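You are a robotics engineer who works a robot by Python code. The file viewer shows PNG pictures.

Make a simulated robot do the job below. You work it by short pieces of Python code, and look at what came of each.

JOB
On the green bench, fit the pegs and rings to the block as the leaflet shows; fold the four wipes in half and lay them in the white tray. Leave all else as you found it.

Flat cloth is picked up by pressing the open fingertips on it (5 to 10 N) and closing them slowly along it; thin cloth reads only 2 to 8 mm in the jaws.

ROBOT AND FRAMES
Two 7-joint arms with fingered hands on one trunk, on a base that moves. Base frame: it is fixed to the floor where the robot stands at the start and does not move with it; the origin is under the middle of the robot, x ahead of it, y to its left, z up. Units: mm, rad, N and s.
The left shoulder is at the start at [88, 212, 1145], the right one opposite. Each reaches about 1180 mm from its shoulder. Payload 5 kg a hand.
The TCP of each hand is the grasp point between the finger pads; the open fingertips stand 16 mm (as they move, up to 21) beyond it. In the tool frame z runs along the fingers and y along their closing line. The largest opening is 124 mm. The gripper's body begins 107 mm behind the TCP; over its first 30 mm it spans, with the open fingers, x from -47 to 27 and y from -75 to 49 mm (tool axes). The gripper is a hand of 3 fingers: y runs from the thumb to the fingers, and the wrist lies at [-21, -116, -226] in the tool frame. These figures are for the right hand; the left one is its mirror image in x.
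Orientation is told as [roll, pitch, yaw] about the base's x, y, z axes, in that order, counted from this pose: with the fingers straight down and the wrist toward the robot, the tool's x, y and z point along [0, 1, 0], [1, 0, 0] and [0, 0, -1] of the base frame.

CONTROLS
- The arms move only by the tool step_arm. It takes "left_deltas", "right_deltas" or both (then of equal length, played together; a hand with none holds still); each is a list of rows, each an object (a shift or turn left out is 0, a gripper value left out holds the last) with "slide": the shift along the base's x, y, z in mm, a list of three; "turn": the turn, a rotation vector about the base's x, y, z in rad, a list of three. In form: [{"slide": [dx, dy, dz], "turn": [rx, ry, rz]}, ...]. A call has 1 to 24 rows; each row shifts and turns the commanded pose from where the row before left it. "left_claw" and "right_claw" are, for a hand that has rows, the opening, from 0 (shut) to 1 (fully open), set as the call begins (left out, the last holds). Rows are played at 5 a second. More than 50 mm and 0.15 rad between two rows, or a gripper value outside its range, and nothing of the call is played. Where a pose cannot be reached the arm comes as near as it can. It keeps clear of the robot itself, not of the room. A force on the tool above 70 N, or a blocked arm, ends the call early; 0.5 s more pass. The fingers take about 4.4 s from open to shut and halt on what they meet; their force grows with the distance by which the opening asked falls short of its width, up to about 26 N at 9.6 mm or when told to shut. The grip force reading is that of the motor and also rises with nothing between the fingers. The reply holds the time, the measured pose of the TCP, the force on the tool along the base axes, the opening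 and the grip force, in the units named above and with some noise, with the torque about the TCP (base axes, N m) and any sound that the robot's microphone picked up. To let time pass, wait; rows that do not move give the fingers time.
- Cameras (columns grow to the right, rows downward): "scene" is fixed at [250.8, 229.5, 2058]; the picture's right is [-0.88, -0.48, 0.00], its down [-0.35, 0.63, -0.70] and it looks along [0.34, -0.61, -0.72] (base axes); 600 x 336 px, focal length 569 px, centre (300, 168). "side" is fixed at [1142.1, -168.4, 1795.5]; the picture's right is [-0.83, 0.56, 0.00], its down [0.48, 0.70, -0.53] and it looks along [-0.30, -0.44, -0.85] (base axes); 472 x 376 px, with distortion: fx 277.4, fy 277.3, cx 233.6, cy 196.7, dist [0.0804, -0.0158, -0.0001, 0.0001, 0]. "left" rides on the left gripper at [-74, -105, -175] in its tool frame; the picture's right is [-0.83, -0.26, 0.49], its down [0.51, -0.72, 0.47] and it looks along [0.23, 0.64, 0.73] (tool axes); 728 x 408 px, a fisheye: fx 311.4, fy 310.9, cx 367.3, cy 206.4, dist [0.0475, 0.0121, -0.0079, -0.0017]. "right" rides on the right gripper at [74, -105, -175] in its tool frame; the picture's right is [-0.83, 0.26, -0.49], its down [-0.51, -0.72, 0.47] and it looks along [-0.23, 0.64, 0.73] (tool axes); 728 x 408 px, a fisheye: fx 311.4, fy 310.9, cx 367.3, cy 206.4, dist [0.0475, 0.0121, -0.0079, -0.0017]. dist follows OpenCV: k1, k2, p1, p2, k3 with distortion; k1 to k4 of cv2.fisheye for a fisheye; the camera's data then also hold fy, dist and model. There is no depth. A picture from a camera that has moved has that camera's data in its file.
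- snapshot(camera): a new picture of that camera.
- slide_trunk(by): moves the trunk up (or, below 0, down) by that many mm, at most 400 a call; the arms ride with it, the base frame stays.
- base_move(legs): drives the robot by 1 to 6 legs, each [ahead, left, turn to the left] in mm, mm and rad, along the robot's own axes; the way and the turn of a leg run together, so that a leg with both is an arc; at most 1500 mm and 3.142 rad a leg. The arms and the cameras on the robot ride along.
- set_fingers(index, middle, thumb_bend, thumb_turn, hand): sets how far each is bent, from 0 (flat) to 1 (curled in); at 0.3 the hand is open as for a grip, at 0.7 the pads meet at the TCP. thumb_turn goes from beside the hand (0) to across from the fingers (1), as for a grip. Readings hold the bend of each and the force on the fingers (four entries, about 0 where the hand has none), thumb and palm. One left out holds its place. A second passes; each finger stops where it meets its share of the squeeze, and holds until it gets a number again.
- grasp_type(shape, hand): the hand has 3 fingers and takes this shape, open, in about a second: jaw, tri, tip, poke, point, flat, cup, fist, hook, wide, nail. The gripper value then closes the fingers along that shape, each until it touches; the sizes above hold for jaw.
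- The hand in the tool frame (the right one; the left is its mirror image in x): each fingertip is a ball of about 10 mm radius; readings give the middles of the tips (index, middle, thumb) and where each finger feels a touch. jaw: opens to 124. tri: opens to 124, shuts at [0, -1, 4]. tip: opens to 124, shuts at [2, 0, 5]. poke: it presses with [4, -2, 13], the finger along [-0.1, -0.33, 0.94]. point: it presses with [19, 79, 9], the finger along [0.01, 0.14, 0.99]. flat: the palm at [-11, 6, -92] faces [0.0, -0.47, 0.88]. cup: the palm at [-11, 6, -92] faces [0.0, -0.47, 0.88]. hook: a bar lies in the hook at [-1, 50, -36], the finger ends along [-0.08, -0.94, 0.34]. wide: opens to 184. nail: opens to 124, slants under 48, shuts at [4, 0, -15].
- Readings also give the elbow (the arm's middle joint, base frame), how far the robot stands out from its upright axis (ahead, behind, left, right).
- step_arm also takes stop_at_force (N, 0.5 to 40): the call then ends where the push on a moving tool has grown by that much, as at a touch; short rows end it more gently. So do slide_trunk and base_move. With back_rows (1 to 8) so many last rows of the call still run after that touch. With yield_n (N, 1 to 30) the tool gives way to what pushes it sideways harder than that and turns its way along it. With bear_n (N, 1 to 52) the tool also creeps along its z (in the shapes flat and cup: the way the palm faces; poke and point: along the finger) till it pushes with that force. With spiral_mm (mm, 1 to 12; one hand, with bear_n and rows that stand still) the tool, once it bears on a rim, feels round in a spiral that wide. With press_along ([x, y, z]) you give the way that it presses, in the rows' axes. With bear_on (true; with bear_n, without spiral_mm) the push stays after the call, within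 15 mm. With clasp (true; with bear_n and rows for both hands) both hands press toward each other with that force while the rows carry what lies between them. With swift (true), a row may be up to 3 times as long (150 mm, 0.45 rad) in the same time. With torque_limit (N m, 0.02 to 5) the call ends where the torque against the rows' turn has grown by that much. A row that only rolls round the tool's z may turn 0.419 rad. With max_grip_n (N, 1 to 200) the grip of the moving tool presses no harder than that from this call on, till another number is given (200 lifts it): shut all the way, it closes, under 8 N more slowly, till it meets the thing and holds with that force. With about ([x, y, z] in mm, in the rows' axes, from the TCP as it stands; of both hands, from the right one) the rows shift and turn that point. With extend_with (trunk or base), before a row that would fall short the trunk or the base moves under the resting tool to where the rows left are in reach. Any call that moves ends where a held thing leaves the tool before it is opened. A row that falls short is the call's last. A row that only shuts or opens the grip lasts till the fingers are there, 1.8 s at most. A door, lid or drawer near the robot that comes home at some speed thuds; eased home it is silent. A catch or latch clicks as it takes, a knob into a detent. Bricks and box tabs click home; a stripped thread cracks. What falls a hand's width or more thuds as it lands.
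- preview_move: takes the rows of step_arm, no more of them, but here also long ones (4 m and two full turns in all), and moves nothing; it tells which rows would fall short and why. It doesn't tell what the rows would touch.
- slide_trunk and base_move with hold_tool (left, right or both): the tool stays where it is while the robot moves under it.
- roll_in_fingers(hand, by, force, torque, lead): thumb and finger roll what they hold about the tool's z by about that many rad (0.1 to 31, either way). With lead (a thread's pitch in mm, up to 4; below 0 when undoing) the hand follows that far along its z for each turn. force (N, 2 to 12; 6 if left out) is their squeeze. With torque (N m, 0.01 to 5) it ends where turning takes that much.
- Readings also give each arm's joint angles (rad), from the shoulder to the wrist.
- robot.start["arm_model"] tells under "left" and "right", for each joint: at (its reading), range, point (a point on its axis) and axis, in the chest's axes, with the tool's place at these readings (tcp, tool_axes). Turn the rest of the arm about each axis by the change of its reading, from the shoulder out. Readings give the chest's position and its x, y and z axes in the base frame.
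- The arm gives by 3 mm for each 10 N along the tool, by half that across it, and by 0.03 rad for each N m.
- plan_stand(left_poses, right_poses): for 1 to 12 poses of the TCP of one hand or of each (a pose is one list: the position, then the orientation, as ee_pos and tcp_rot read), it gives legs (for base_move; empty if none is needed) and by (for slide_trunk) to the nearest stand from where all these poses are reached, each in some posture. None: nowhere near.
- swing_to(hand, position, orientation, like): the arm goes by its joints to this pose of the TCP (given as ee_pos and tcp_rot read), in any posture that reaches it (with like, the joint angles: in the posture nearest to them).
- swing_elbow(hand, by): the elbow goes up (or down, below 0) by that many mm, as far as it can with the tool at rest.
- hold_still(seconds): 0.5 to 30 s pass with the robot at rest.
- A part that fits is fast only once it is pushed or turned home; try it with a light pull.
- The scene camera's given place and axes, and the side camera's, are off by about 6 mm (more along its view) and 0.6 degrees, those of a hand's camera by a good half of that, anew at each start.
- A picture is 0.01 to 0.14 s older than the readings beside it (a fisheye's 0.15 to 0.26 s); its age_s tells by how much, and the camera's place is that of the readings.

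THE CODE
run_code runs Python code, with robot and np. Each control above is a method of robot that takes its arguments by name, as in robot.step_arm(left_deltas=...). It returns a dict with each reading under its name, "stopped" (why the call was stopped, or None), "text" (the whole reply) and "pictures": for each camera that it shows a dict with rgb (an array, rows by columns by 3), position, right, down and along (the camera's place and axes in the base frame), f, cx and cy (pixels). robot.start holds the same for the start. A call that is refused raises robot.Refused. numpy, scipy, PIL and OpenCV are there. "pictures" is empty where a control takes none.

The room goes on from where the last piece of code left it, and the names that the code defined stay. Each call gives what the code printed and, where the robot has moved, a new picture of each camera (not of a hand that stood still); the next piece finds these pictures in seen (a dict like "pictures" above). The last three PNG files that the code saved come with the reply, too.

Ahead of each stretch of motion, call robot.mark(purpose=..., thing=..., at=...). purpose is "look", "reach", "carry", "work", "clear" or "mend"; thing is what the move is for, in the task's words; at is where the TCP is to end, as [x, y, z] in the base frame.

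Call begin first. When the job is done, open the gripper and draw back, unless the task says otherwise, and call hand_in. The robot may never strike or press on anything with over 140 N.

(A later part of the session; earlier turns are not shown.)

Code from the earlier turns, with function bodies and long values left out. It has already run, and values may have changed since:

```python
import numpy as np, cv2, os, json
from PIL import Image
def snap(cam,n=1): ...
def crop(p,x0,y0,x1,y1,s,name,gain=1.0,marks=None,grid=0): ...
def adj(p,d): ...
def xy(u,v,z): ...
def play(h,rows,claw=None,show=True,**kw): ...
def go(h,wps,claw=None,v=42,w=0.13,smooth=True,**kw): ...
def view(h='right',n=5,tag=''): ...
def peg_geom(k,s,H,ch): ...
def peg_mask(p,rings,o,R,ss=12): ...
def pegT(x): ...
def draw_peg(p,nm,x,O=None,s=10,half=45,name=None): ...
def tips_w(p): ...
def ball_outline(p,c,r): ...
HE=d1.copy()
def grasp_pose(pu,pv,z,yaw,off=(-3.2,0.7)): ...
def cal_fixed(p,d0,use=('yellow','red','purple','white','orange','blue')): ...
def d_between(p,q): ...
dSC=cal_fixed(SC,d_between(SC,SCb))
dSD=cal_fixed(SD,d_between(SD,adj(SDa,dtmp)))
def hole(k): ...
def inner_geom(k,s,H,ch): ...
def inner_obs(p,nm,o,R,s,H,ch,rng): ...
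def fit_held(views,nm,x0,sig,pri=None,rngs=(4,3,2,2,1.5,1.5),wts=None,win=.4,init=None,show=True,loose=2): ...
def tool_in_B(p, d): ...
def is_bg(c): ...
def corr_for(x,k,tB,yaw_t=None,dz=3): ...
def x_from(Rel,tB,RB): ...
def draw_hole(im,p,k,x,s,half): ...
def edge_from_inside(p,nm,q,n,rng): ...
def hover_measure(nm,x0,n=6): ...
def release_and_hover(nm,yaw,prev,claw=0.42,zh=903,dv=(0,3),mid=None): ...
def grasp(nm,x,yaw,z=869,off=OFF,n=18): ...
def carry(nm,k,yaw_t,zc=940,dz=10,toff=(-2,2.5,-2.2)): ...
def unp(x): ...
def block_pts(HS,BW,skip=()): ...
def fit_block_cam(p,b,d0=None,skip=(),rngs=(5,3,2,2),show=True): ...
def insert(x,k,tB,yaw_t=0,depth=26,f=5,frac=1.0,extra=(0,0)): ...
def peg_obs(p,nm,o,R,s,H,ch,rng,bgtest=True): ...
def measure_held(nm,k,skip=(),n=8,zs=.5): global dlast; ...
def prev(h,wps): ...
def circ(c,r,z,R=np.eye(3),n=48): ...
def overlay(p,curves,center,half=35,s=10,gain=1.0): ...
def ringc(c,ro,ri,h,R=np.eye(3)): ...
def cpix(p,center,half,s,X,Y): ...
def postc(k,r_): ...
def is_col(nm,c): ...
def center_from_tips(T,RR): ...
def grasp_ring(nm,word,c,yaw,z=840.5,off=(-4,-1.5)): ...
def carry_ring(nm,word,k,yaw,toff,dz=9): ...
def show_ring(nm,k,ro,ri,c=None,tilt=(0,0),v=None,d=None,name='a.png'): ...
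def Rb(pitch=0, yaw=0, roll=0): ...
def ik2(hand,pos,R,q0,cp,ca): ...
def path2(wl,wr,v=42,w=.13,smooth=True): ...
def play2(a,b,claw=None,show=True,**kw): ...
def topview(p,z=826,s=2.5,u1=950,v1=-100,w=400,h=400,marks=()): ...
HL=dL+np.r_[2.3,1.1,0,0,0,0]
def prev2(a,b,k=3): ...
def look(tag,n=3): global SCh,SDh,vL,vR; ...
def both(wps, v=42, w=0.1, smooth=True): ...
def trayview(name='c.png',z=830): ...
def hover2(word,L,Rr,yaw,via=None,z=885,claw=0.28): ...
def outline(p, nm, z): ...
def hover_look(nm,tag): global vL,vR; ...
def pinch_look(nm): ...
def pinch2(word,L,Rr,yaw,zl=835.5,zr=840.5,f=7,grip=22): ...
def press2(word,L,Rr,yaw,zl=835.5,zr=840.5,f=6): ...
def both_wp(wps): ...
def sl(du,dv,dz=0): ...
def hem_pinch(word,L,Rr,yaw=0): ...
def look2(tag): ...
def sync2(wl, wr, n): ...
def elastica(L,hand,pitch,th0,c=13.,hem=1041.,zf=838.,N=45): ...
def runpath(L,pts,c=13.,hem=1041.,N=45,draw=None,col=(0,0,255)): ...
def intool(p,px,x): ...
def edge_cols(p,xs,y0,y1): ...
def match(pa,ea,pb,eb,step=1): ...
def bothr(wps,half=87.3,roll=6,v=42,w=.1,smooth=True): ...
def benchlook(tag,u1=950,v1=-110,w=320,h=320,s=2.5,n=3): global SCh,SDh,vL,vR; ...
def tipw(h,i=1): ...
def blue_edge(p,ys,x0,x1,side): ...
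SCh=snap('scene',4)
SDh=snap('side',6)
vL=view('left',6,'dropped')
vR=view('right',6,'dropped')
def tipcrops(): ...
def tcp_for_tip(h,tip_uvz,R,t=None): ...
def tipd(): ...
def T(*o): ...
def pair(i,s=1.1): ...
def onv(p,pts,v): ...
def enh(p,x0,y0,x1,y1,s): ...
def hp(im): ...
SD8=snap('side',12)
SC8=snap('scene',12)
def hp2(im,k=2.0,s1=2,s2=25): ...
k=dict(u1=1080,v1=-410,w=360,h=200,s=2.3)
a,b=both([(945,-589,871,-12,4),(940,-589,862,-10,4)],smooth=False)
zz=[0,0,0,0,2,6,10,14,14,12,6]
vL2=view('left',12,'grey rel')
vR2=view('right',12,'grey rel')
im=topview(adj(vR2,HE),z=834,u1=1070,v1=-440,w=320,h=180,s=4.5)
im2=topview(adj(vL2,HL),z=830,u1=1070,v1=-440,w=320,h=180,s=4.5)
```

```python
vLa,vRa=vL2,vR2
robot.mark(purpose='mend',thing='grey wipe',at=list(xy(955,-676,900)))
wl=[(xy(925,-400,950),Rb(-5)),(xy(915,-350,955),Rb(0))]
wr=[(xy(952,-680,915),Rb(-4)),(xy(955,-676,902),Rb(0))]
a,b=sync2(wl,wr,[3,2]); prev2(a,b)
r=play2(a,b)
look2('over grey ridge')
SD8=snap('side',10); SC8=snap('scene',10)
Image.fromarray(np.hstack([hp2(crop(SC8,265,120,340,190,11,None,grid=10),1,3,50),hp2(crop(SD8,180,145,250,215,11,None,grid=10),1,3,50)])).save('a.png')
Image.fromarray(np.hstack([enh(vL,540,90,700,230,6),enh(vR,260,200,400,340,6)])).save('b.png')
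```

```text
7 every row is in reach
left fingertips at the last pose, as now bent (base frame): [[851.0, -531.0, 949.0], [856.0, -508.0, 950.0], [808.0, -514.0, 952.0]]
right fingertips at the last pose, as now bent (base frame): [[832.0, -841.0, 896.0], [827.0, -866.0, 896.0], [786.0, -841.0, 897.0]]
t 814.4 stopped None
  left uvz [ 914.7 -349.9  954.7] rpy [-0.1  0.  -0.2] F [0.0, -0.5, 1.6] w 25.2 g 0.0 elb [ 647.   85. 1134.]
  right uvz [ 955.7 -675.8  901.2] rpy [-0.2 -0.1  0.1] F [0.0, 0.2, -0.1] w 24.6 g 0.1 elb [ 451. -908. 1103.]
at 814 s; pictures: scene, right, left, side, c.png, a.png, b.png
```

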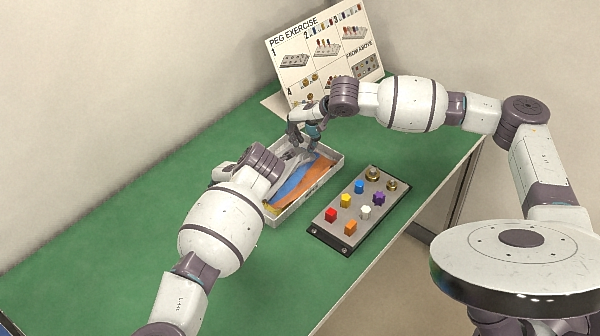

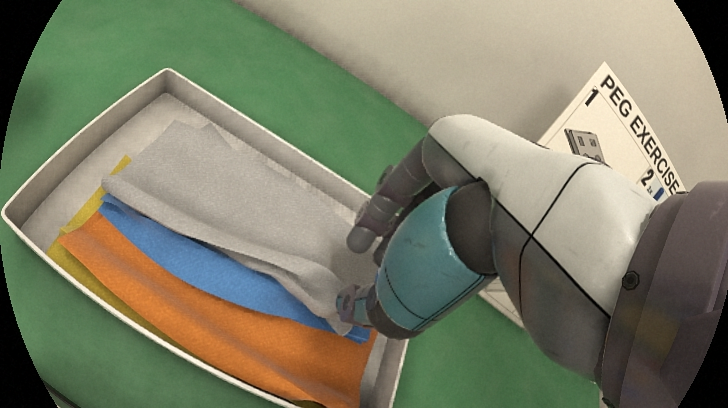

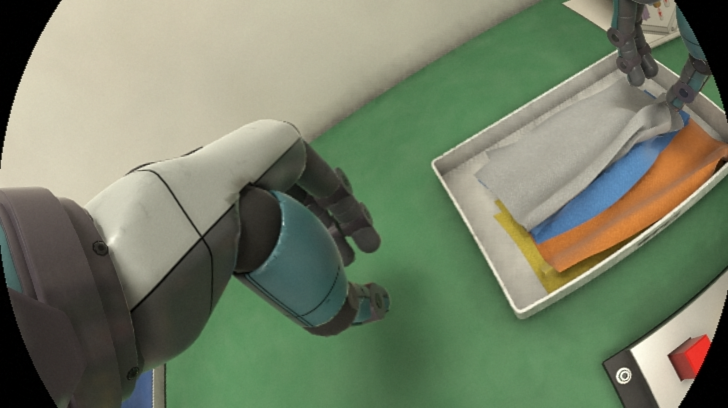

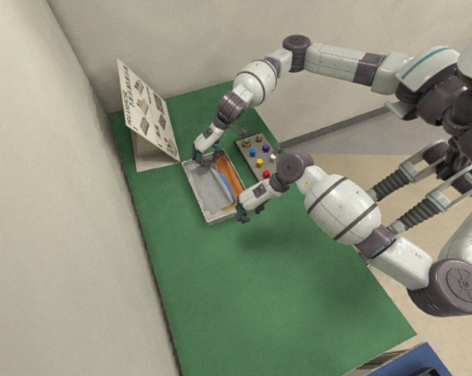

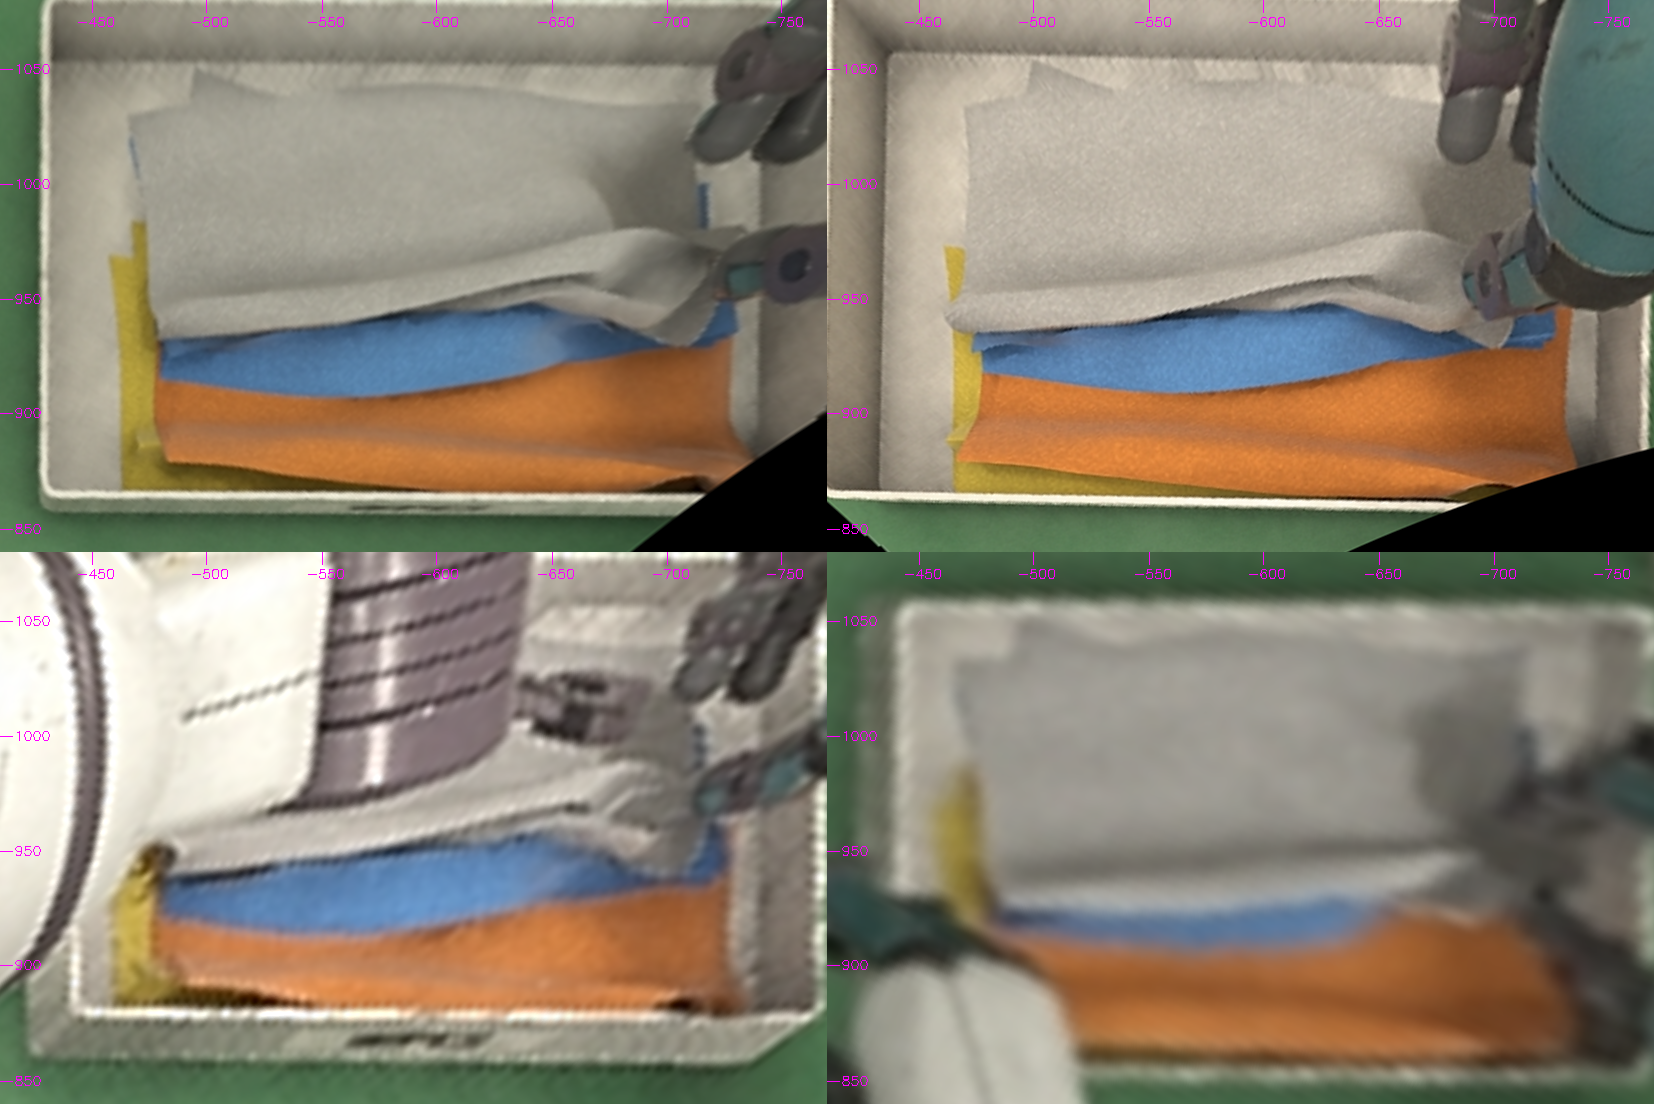

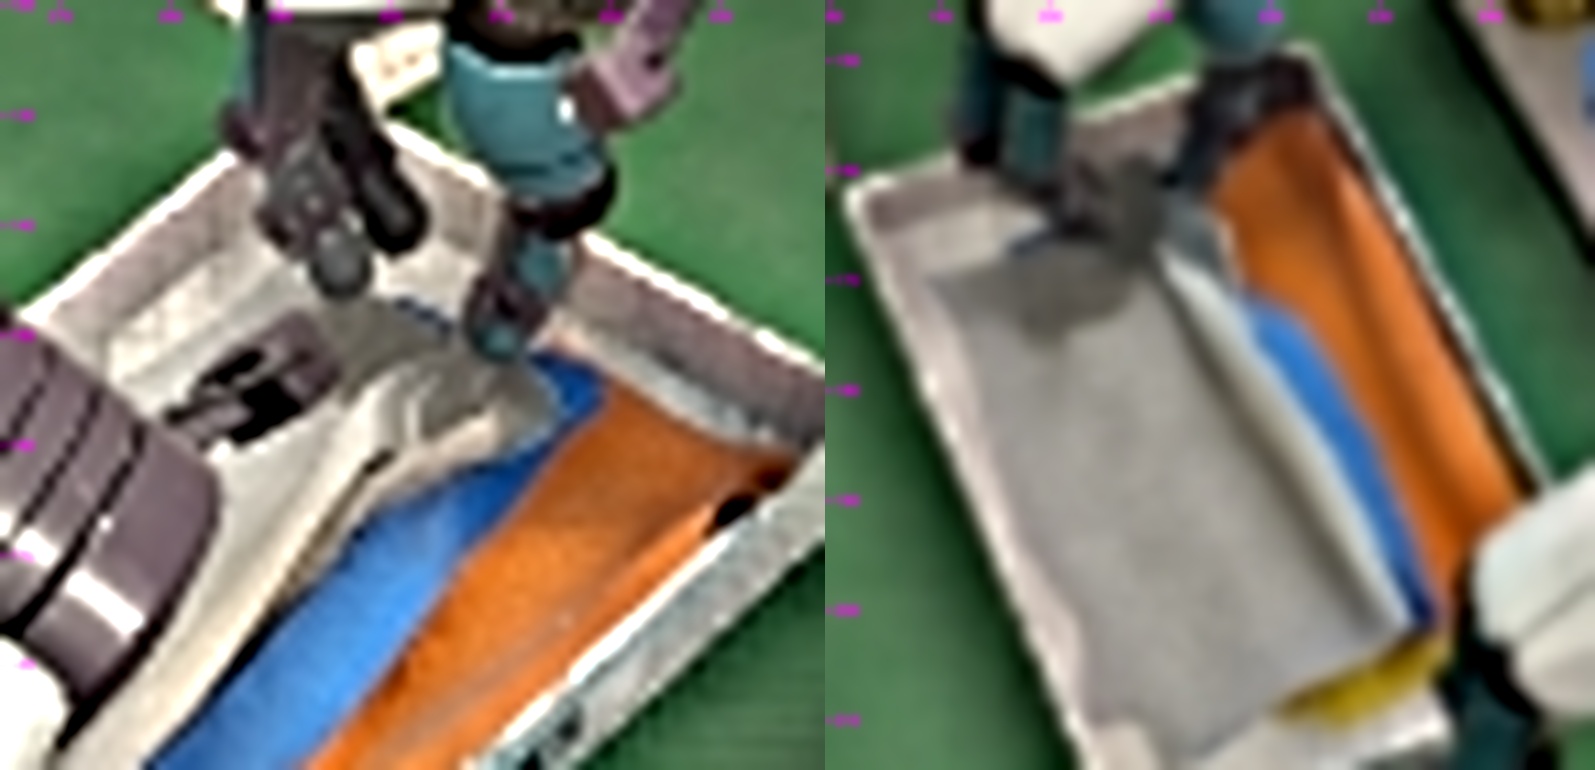

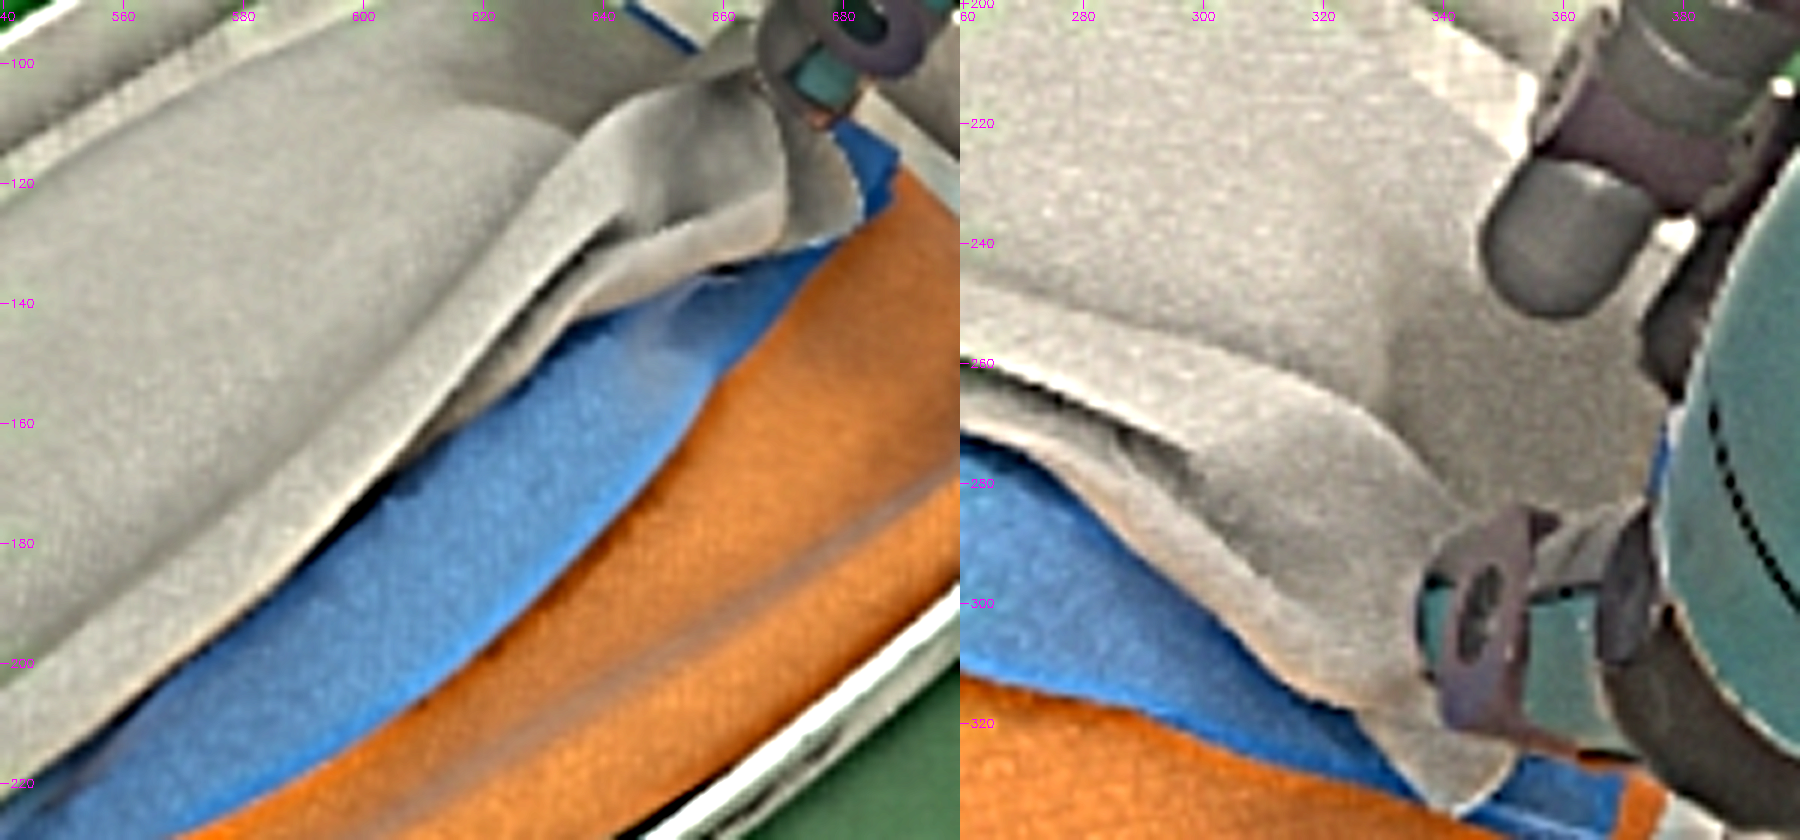

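```python
aL,aR,bL,bR=adj(vL,HL),adj(vR,HE),adj(vLa,HL),adj(vRa,HE)
def shiftcam(p,d):
    q=dict(p); q['position']=np.array(p['position'])+np.array(sl(*d)); return q
aL2,bL2=shiftcam(aL,(3.5,-2.5,4)),shiftcam(bL,(3.5,-2.5,4))
print('slit end',T((aL2,(642,126)),(aR,(297,275)),(bL2,(552,205)),(bR,(278,283))))
print('apex',T((aL2,(647,106)),(aR,(325,267)),(bL2,(562,176)),(bR,(303,270))))
print('2nd corner',T((aL2,(669,130)),(aR,(326,317)),(bL2,(597,206)),(bR,(304,321))))
print('lobe',T((aL2,(683,127)),(aR,(343,335)),(bL2,(619,202)),(bR,(320,335))))
print('junction',T((aL2,(664,103)),(bL2,(594,174)),(bR,(326,298))))
print('blue corner',T((aL2,(690,124)),(bL2,(635,193)),(bR,(344,345))))
print([tipw('right',i).round(1) for i in range(3)])
```

```text
slit end (array([ 946., -642.,  865.]), [1.1, 1.5, 3.9, 4.1])
apex (array([ 953., -655.,  882.]), [1.5, 1.7, 3.5, 0.9])
2nd corner (array([ 933., -677.,  848.]), [0.4, 1.2, 3.0, 2.1])
lobe (array([ 925., -695.,  848.]), [0.6, 1.8, 1.7, 0.3])
junction (array([ 951., -685.,  867.]), [1.4, 1.5, 2.2])
blue corner (array([ 934., -724.,  829.]), [2.6, 2.0, 1.7])
[array([ 978.1, -667.1,  896. ]), array([ 977.6, -691.8,  896.8]), array([ 932.4, -676.6,  897.7])]
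at 814 s; pictures: none, as the robot has not moved
```

```python
robot.mark(purpose='mend',thing='grey wipe',at=list(xy(953,-668,867)))
r=go('right',[(xy(953,-668,882),Rb(0),10),(xy(953,-668,867),Rb(0),7)],show=False)
r=play('right',[{}]*6,claw=0.0,max_grip_n=22)
tipd()
look('ridge pinched',3)
Image.fromarray(np.hstack([enh(vL,560,50,720,190,6),enh(vR,260,200,400,340,6)])).save('b.png')
trayview('a.png',832)
```

```text
t 818.8 stopped None
  right uvz [ 953.  -668.   867.6] rpy [-0.2 -0.1 -0.1] F [0.7, 0.5, 0.4] w 0.0 g 22.2 elb [ 451. -907. 1093.]
left [[-9.0, 22.1, 5.5], [15.7, 21.6, 4.3], [0.1, -24.0, 2.6]] 47.1 48.2
right [[3.3, 6.8, 5.5], [-17.1, 3.8, 5.2], [-1.9, -11.2, 5.2]] 18.7 21.4
at 819 s; pictures: scene, right, side, b.png, a.png
```

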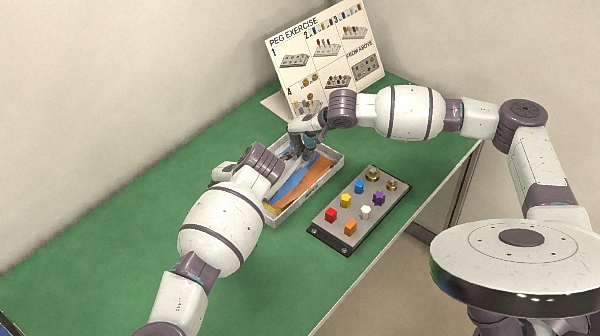

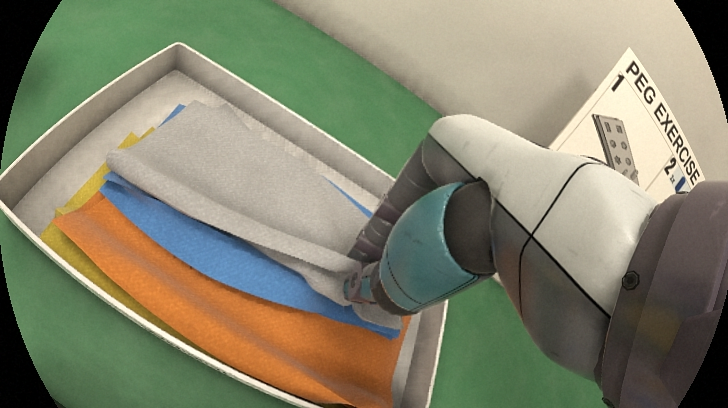

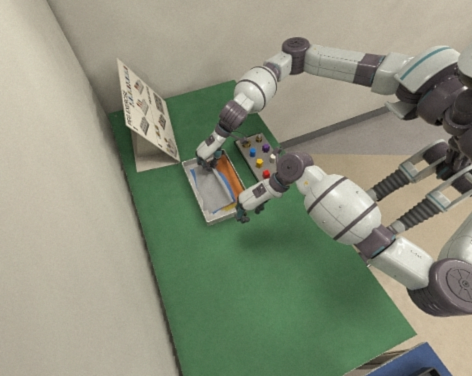

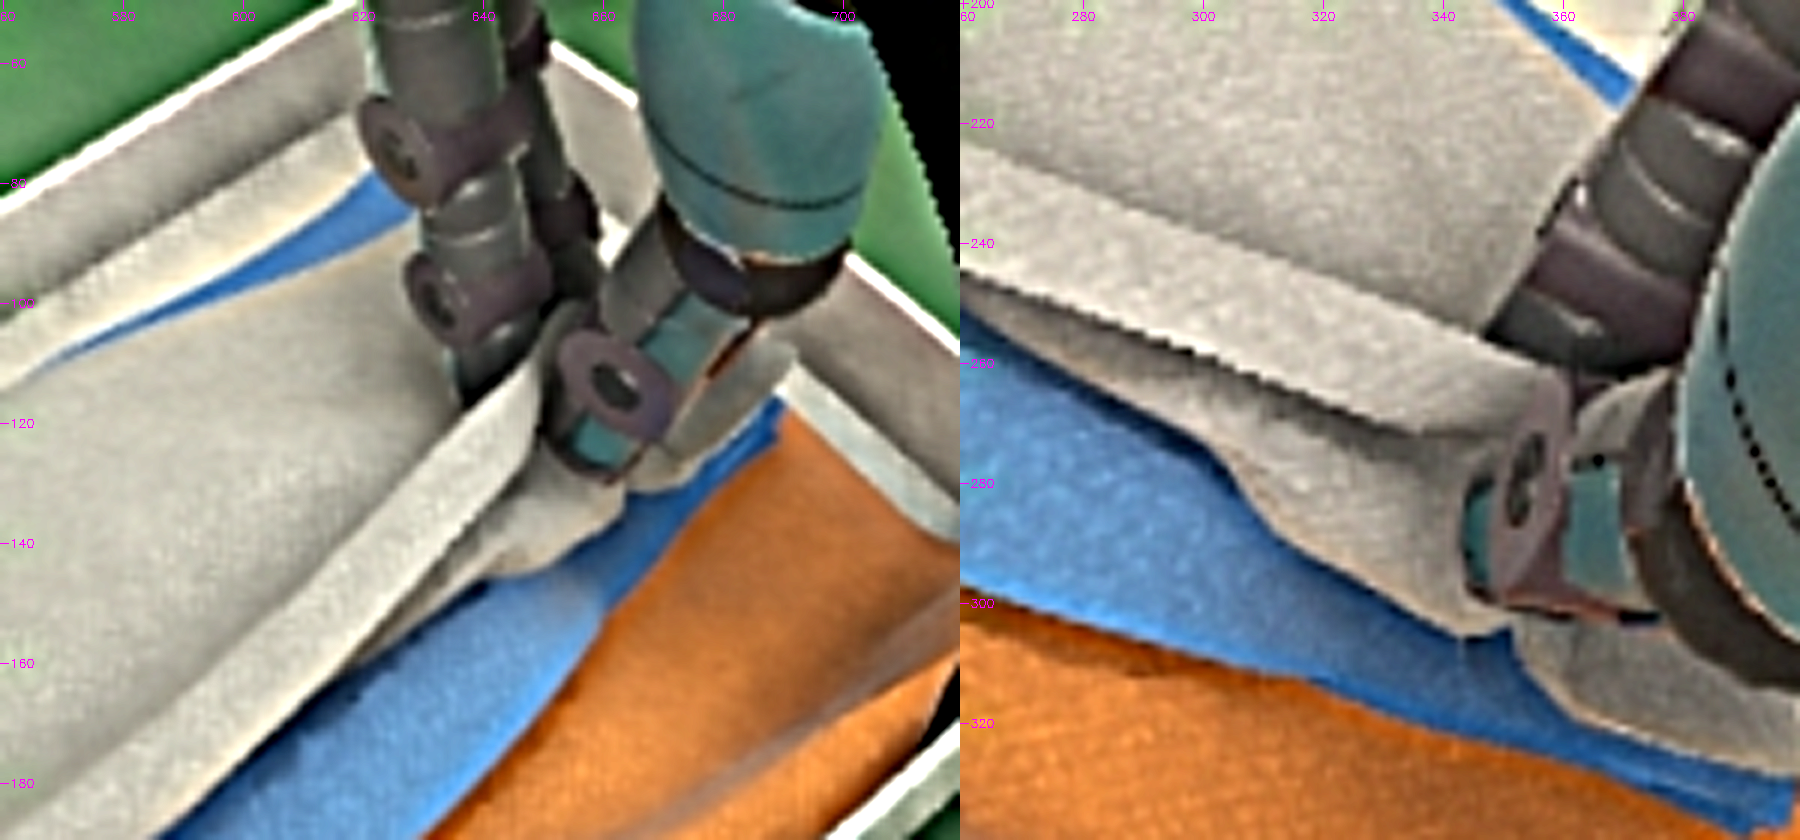

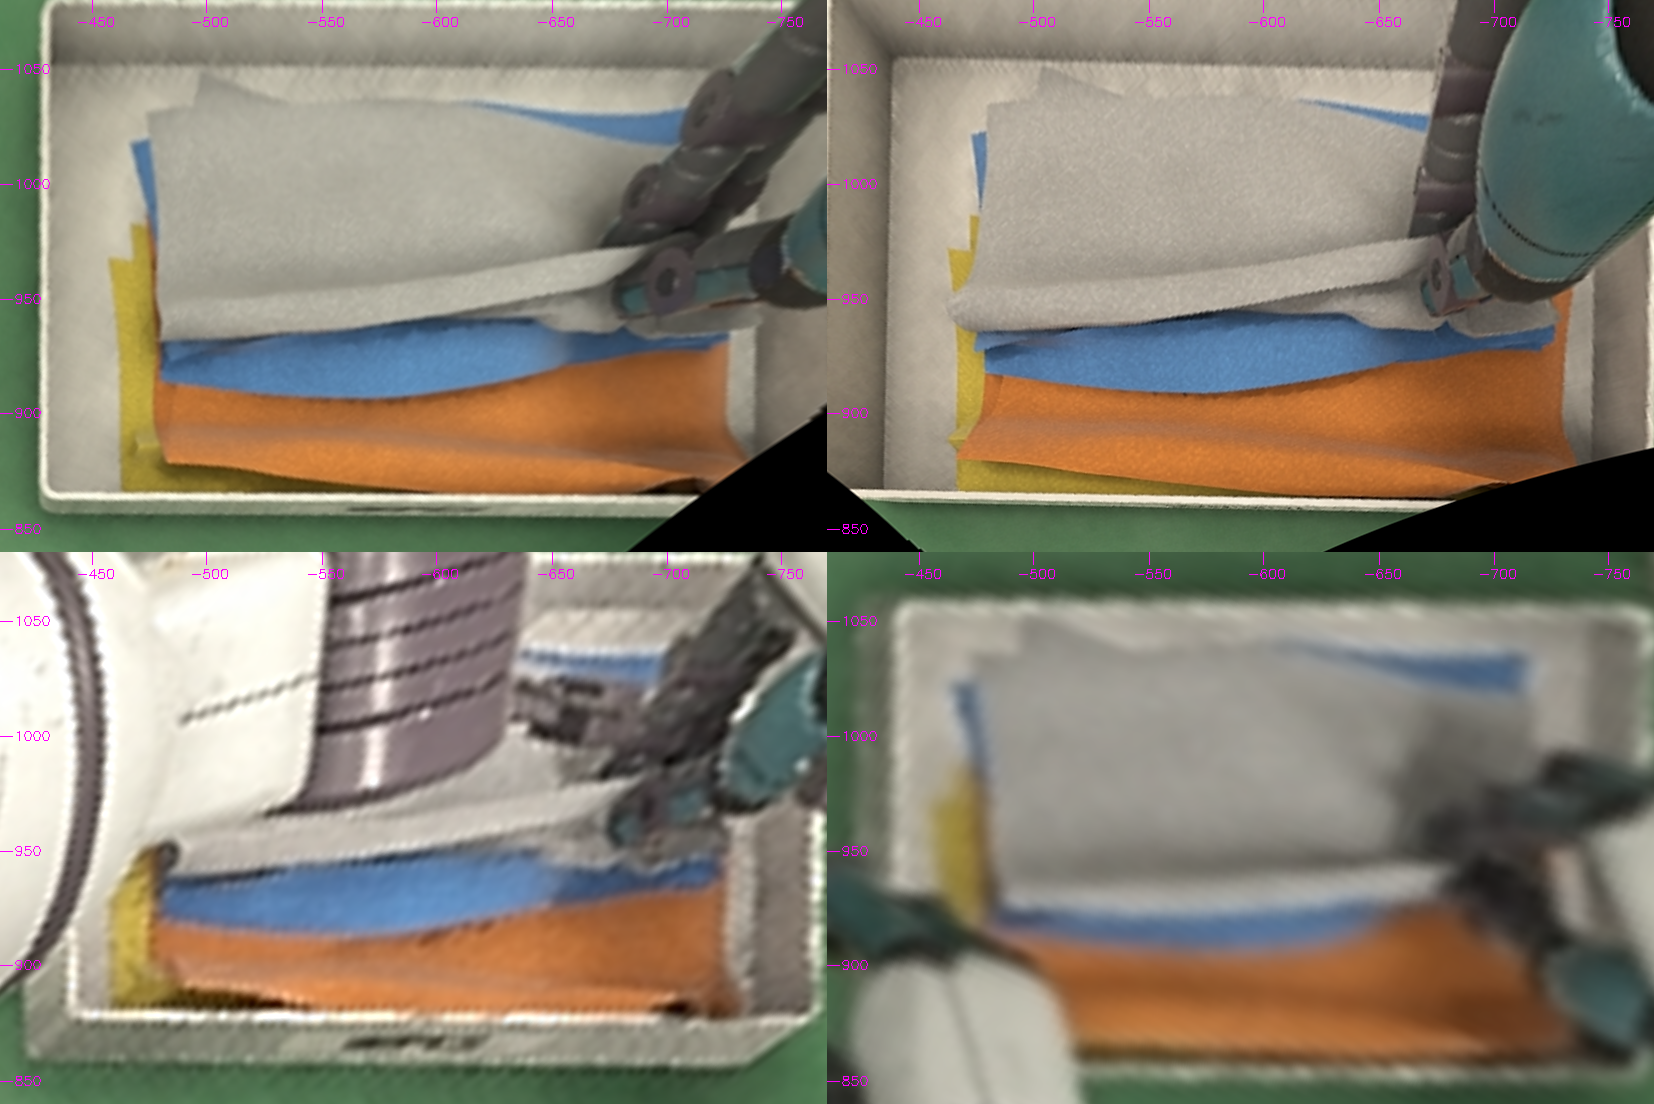

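```python
robot.mark(purpose='mend',thing='grey wipe',at=list(xy(927,-669,866)))
r=go('right',[(xy(927,-669,866),Rb(-6),6)])
tipd()
look('ridge pulled',4)
Image.fromarray(np.hstack([enh(vL,540,50,720,200,5.5),enh(vR,250,170,420,340,4.86)[:825]])).save('b.png')
trayview('a.png',832)
```

```text
t 820.7 stopped None
  right uvz [ 926.9 -668.7  865.1] rpy [ 0.1 -5.6 -0.3] F [0.6, 0.4, 0.2] w 0.0 g 21.3 elb [ 415. -927. 1090.]
left [[-9.0, 22.1, 5.5], [15.7, 21.6, 4.3], [0.1, -24.0, 2.6]] 47.1 48.2
right [[3.3, 6.8, 5.5], [-17.1, 3.8, 5.2], [-1.9, -11.2, 5.2]] 18.7 21.4
at 821 s; pictures: scene, right, side, b.png, a.png
```

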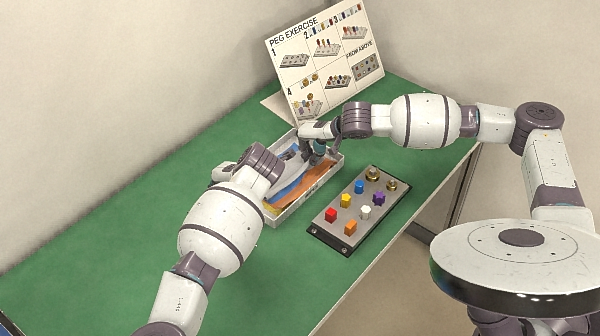

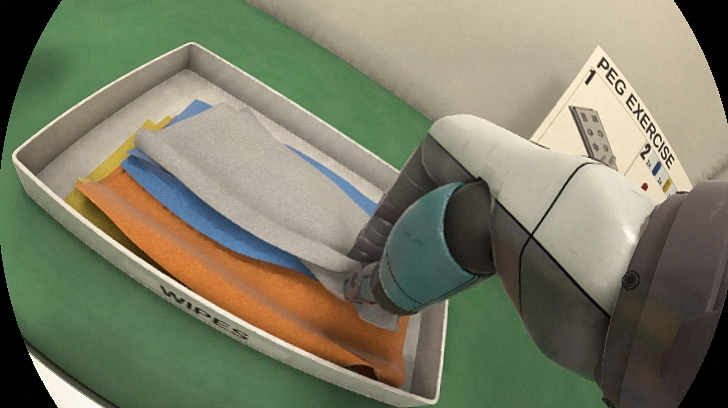

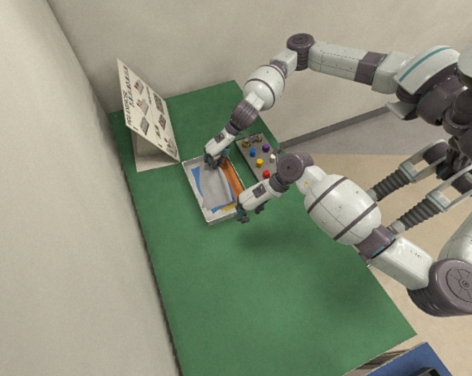

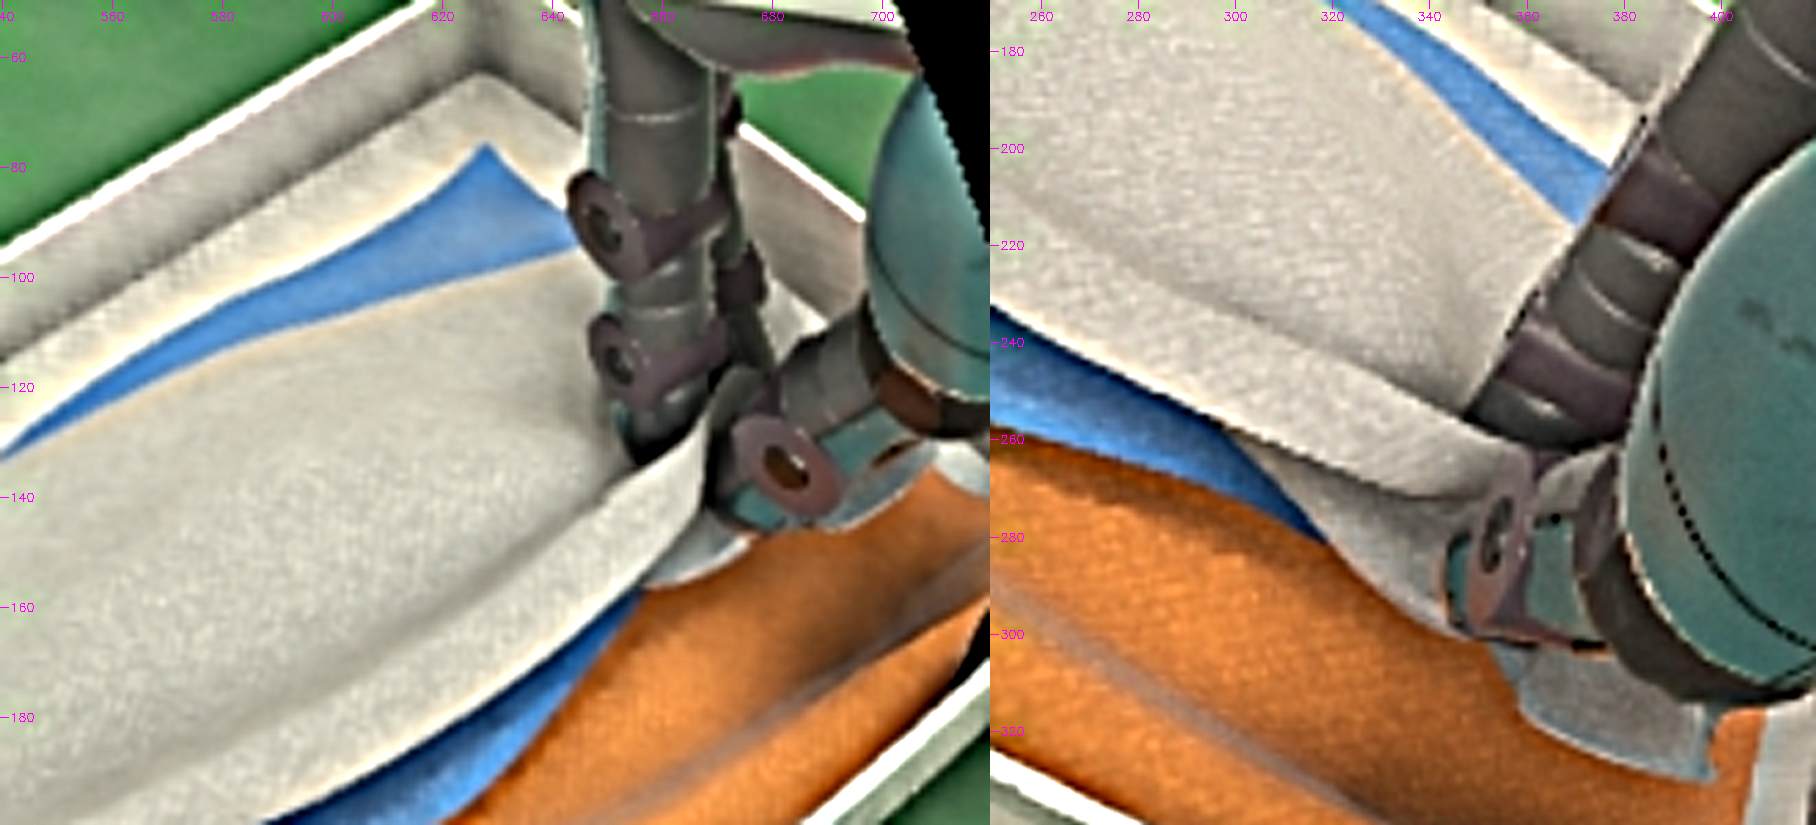

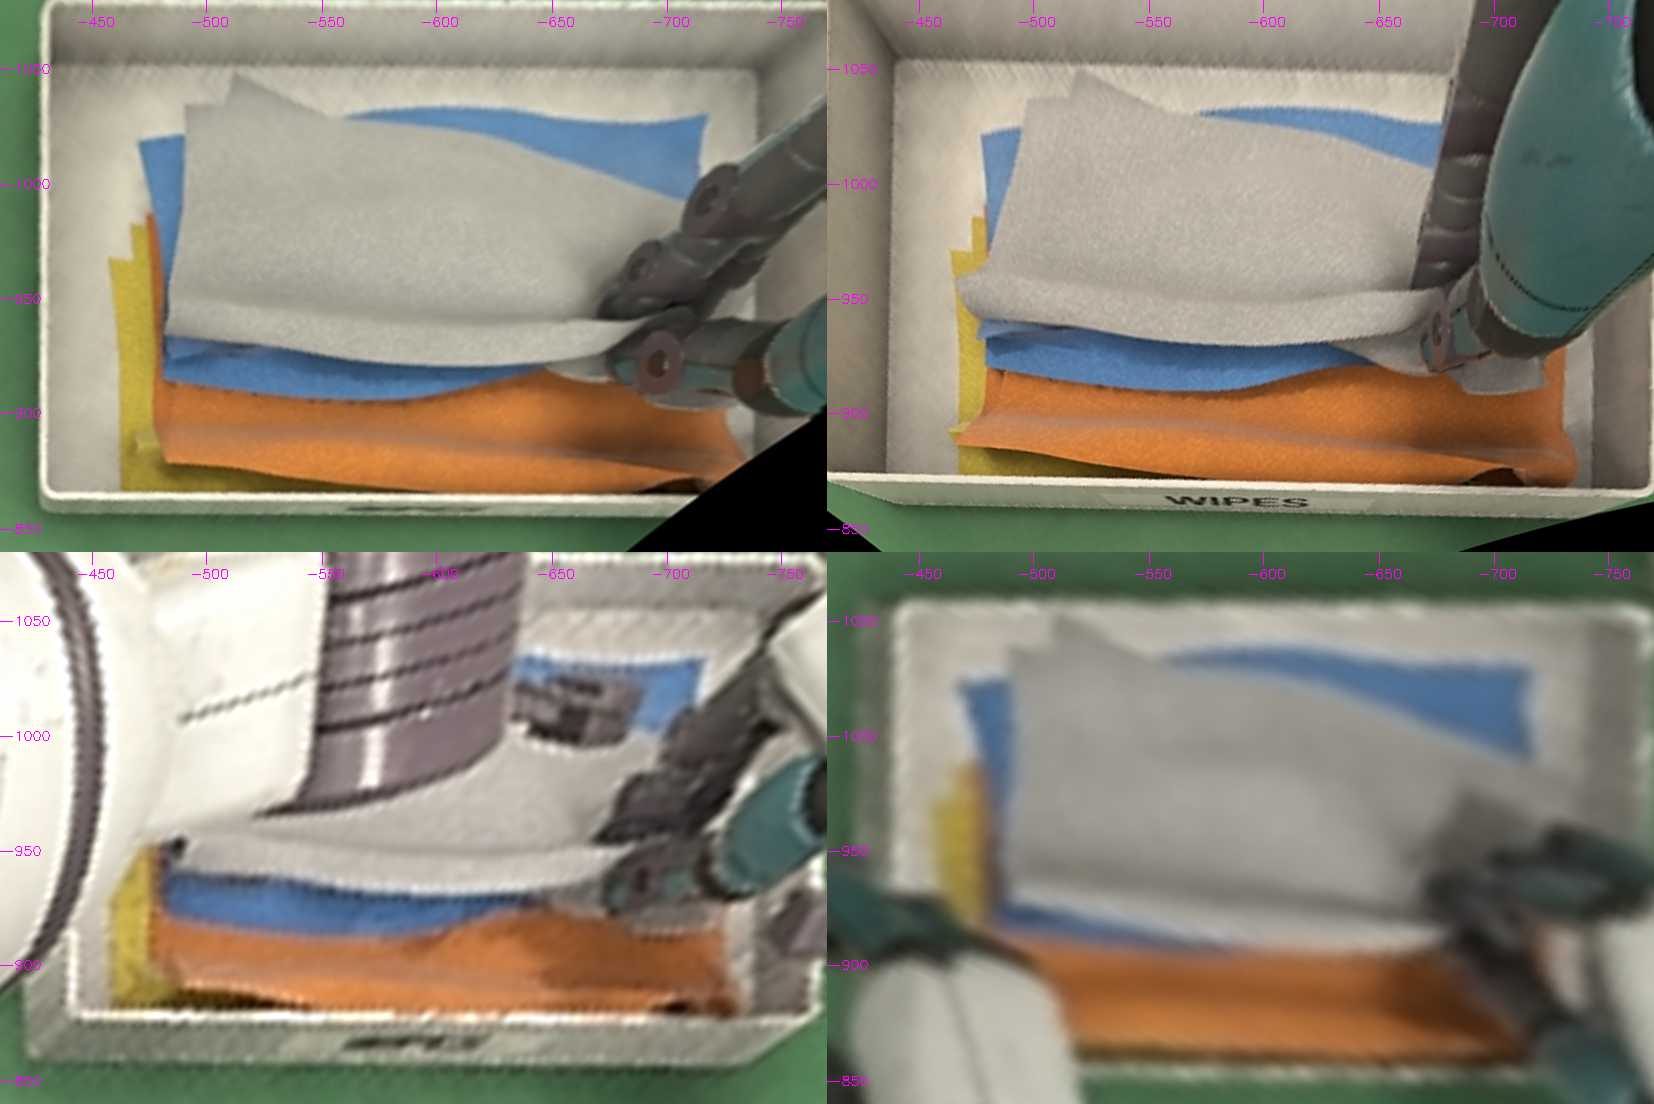

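```python
r=go('right',[(xy(926,-668,857),Rb(-10),3)],smooth=False)
robot.mark(purpose='clear',thing='grey wipe',at=list(xy(935,-668,930)))
zz=[0,0,0,2,6,10,14,16,14,8]
r=play('right',[dict(slide=[0,0,z]) for z in zz],claw=0.16)
look('grey final?',5)
Image.fromarray(np.hstack([enh(vL,540,50,720,200,5.5),enh(vR,230,200,400,370,4.86)[:825]])).save('b.png')
trayview('a.png',832)
Image.fromarray(np.hstack([hp2(crop(SCh,255,120,345,205,9,None,grid=10),1,3,50),hp2(crop(SDh,175,143,260,228,9,None,grid=10),1,3,50)])).save('c.png')
```

```text
t 821.7 stopped None
  right uvz [ 925.6 -668.4  858.4] rpy [ -0.1 -10.3   0.1] F [-0.2, 0.3, 1.5] w 0.0 g 21.8 elb [ 402. -932. 1084.]
t 824.8 stopped None
  right uvz [ 925.6 -668.2  927.1] rpy [  0.  -10.3   0.1] F [-0.1, 0.5, -0.3] w 19.8 g 0.1 elb [ 403. -935. 1106.]
at 825 s; pictures: scene, right, side, b.png, a.png, c.png
```

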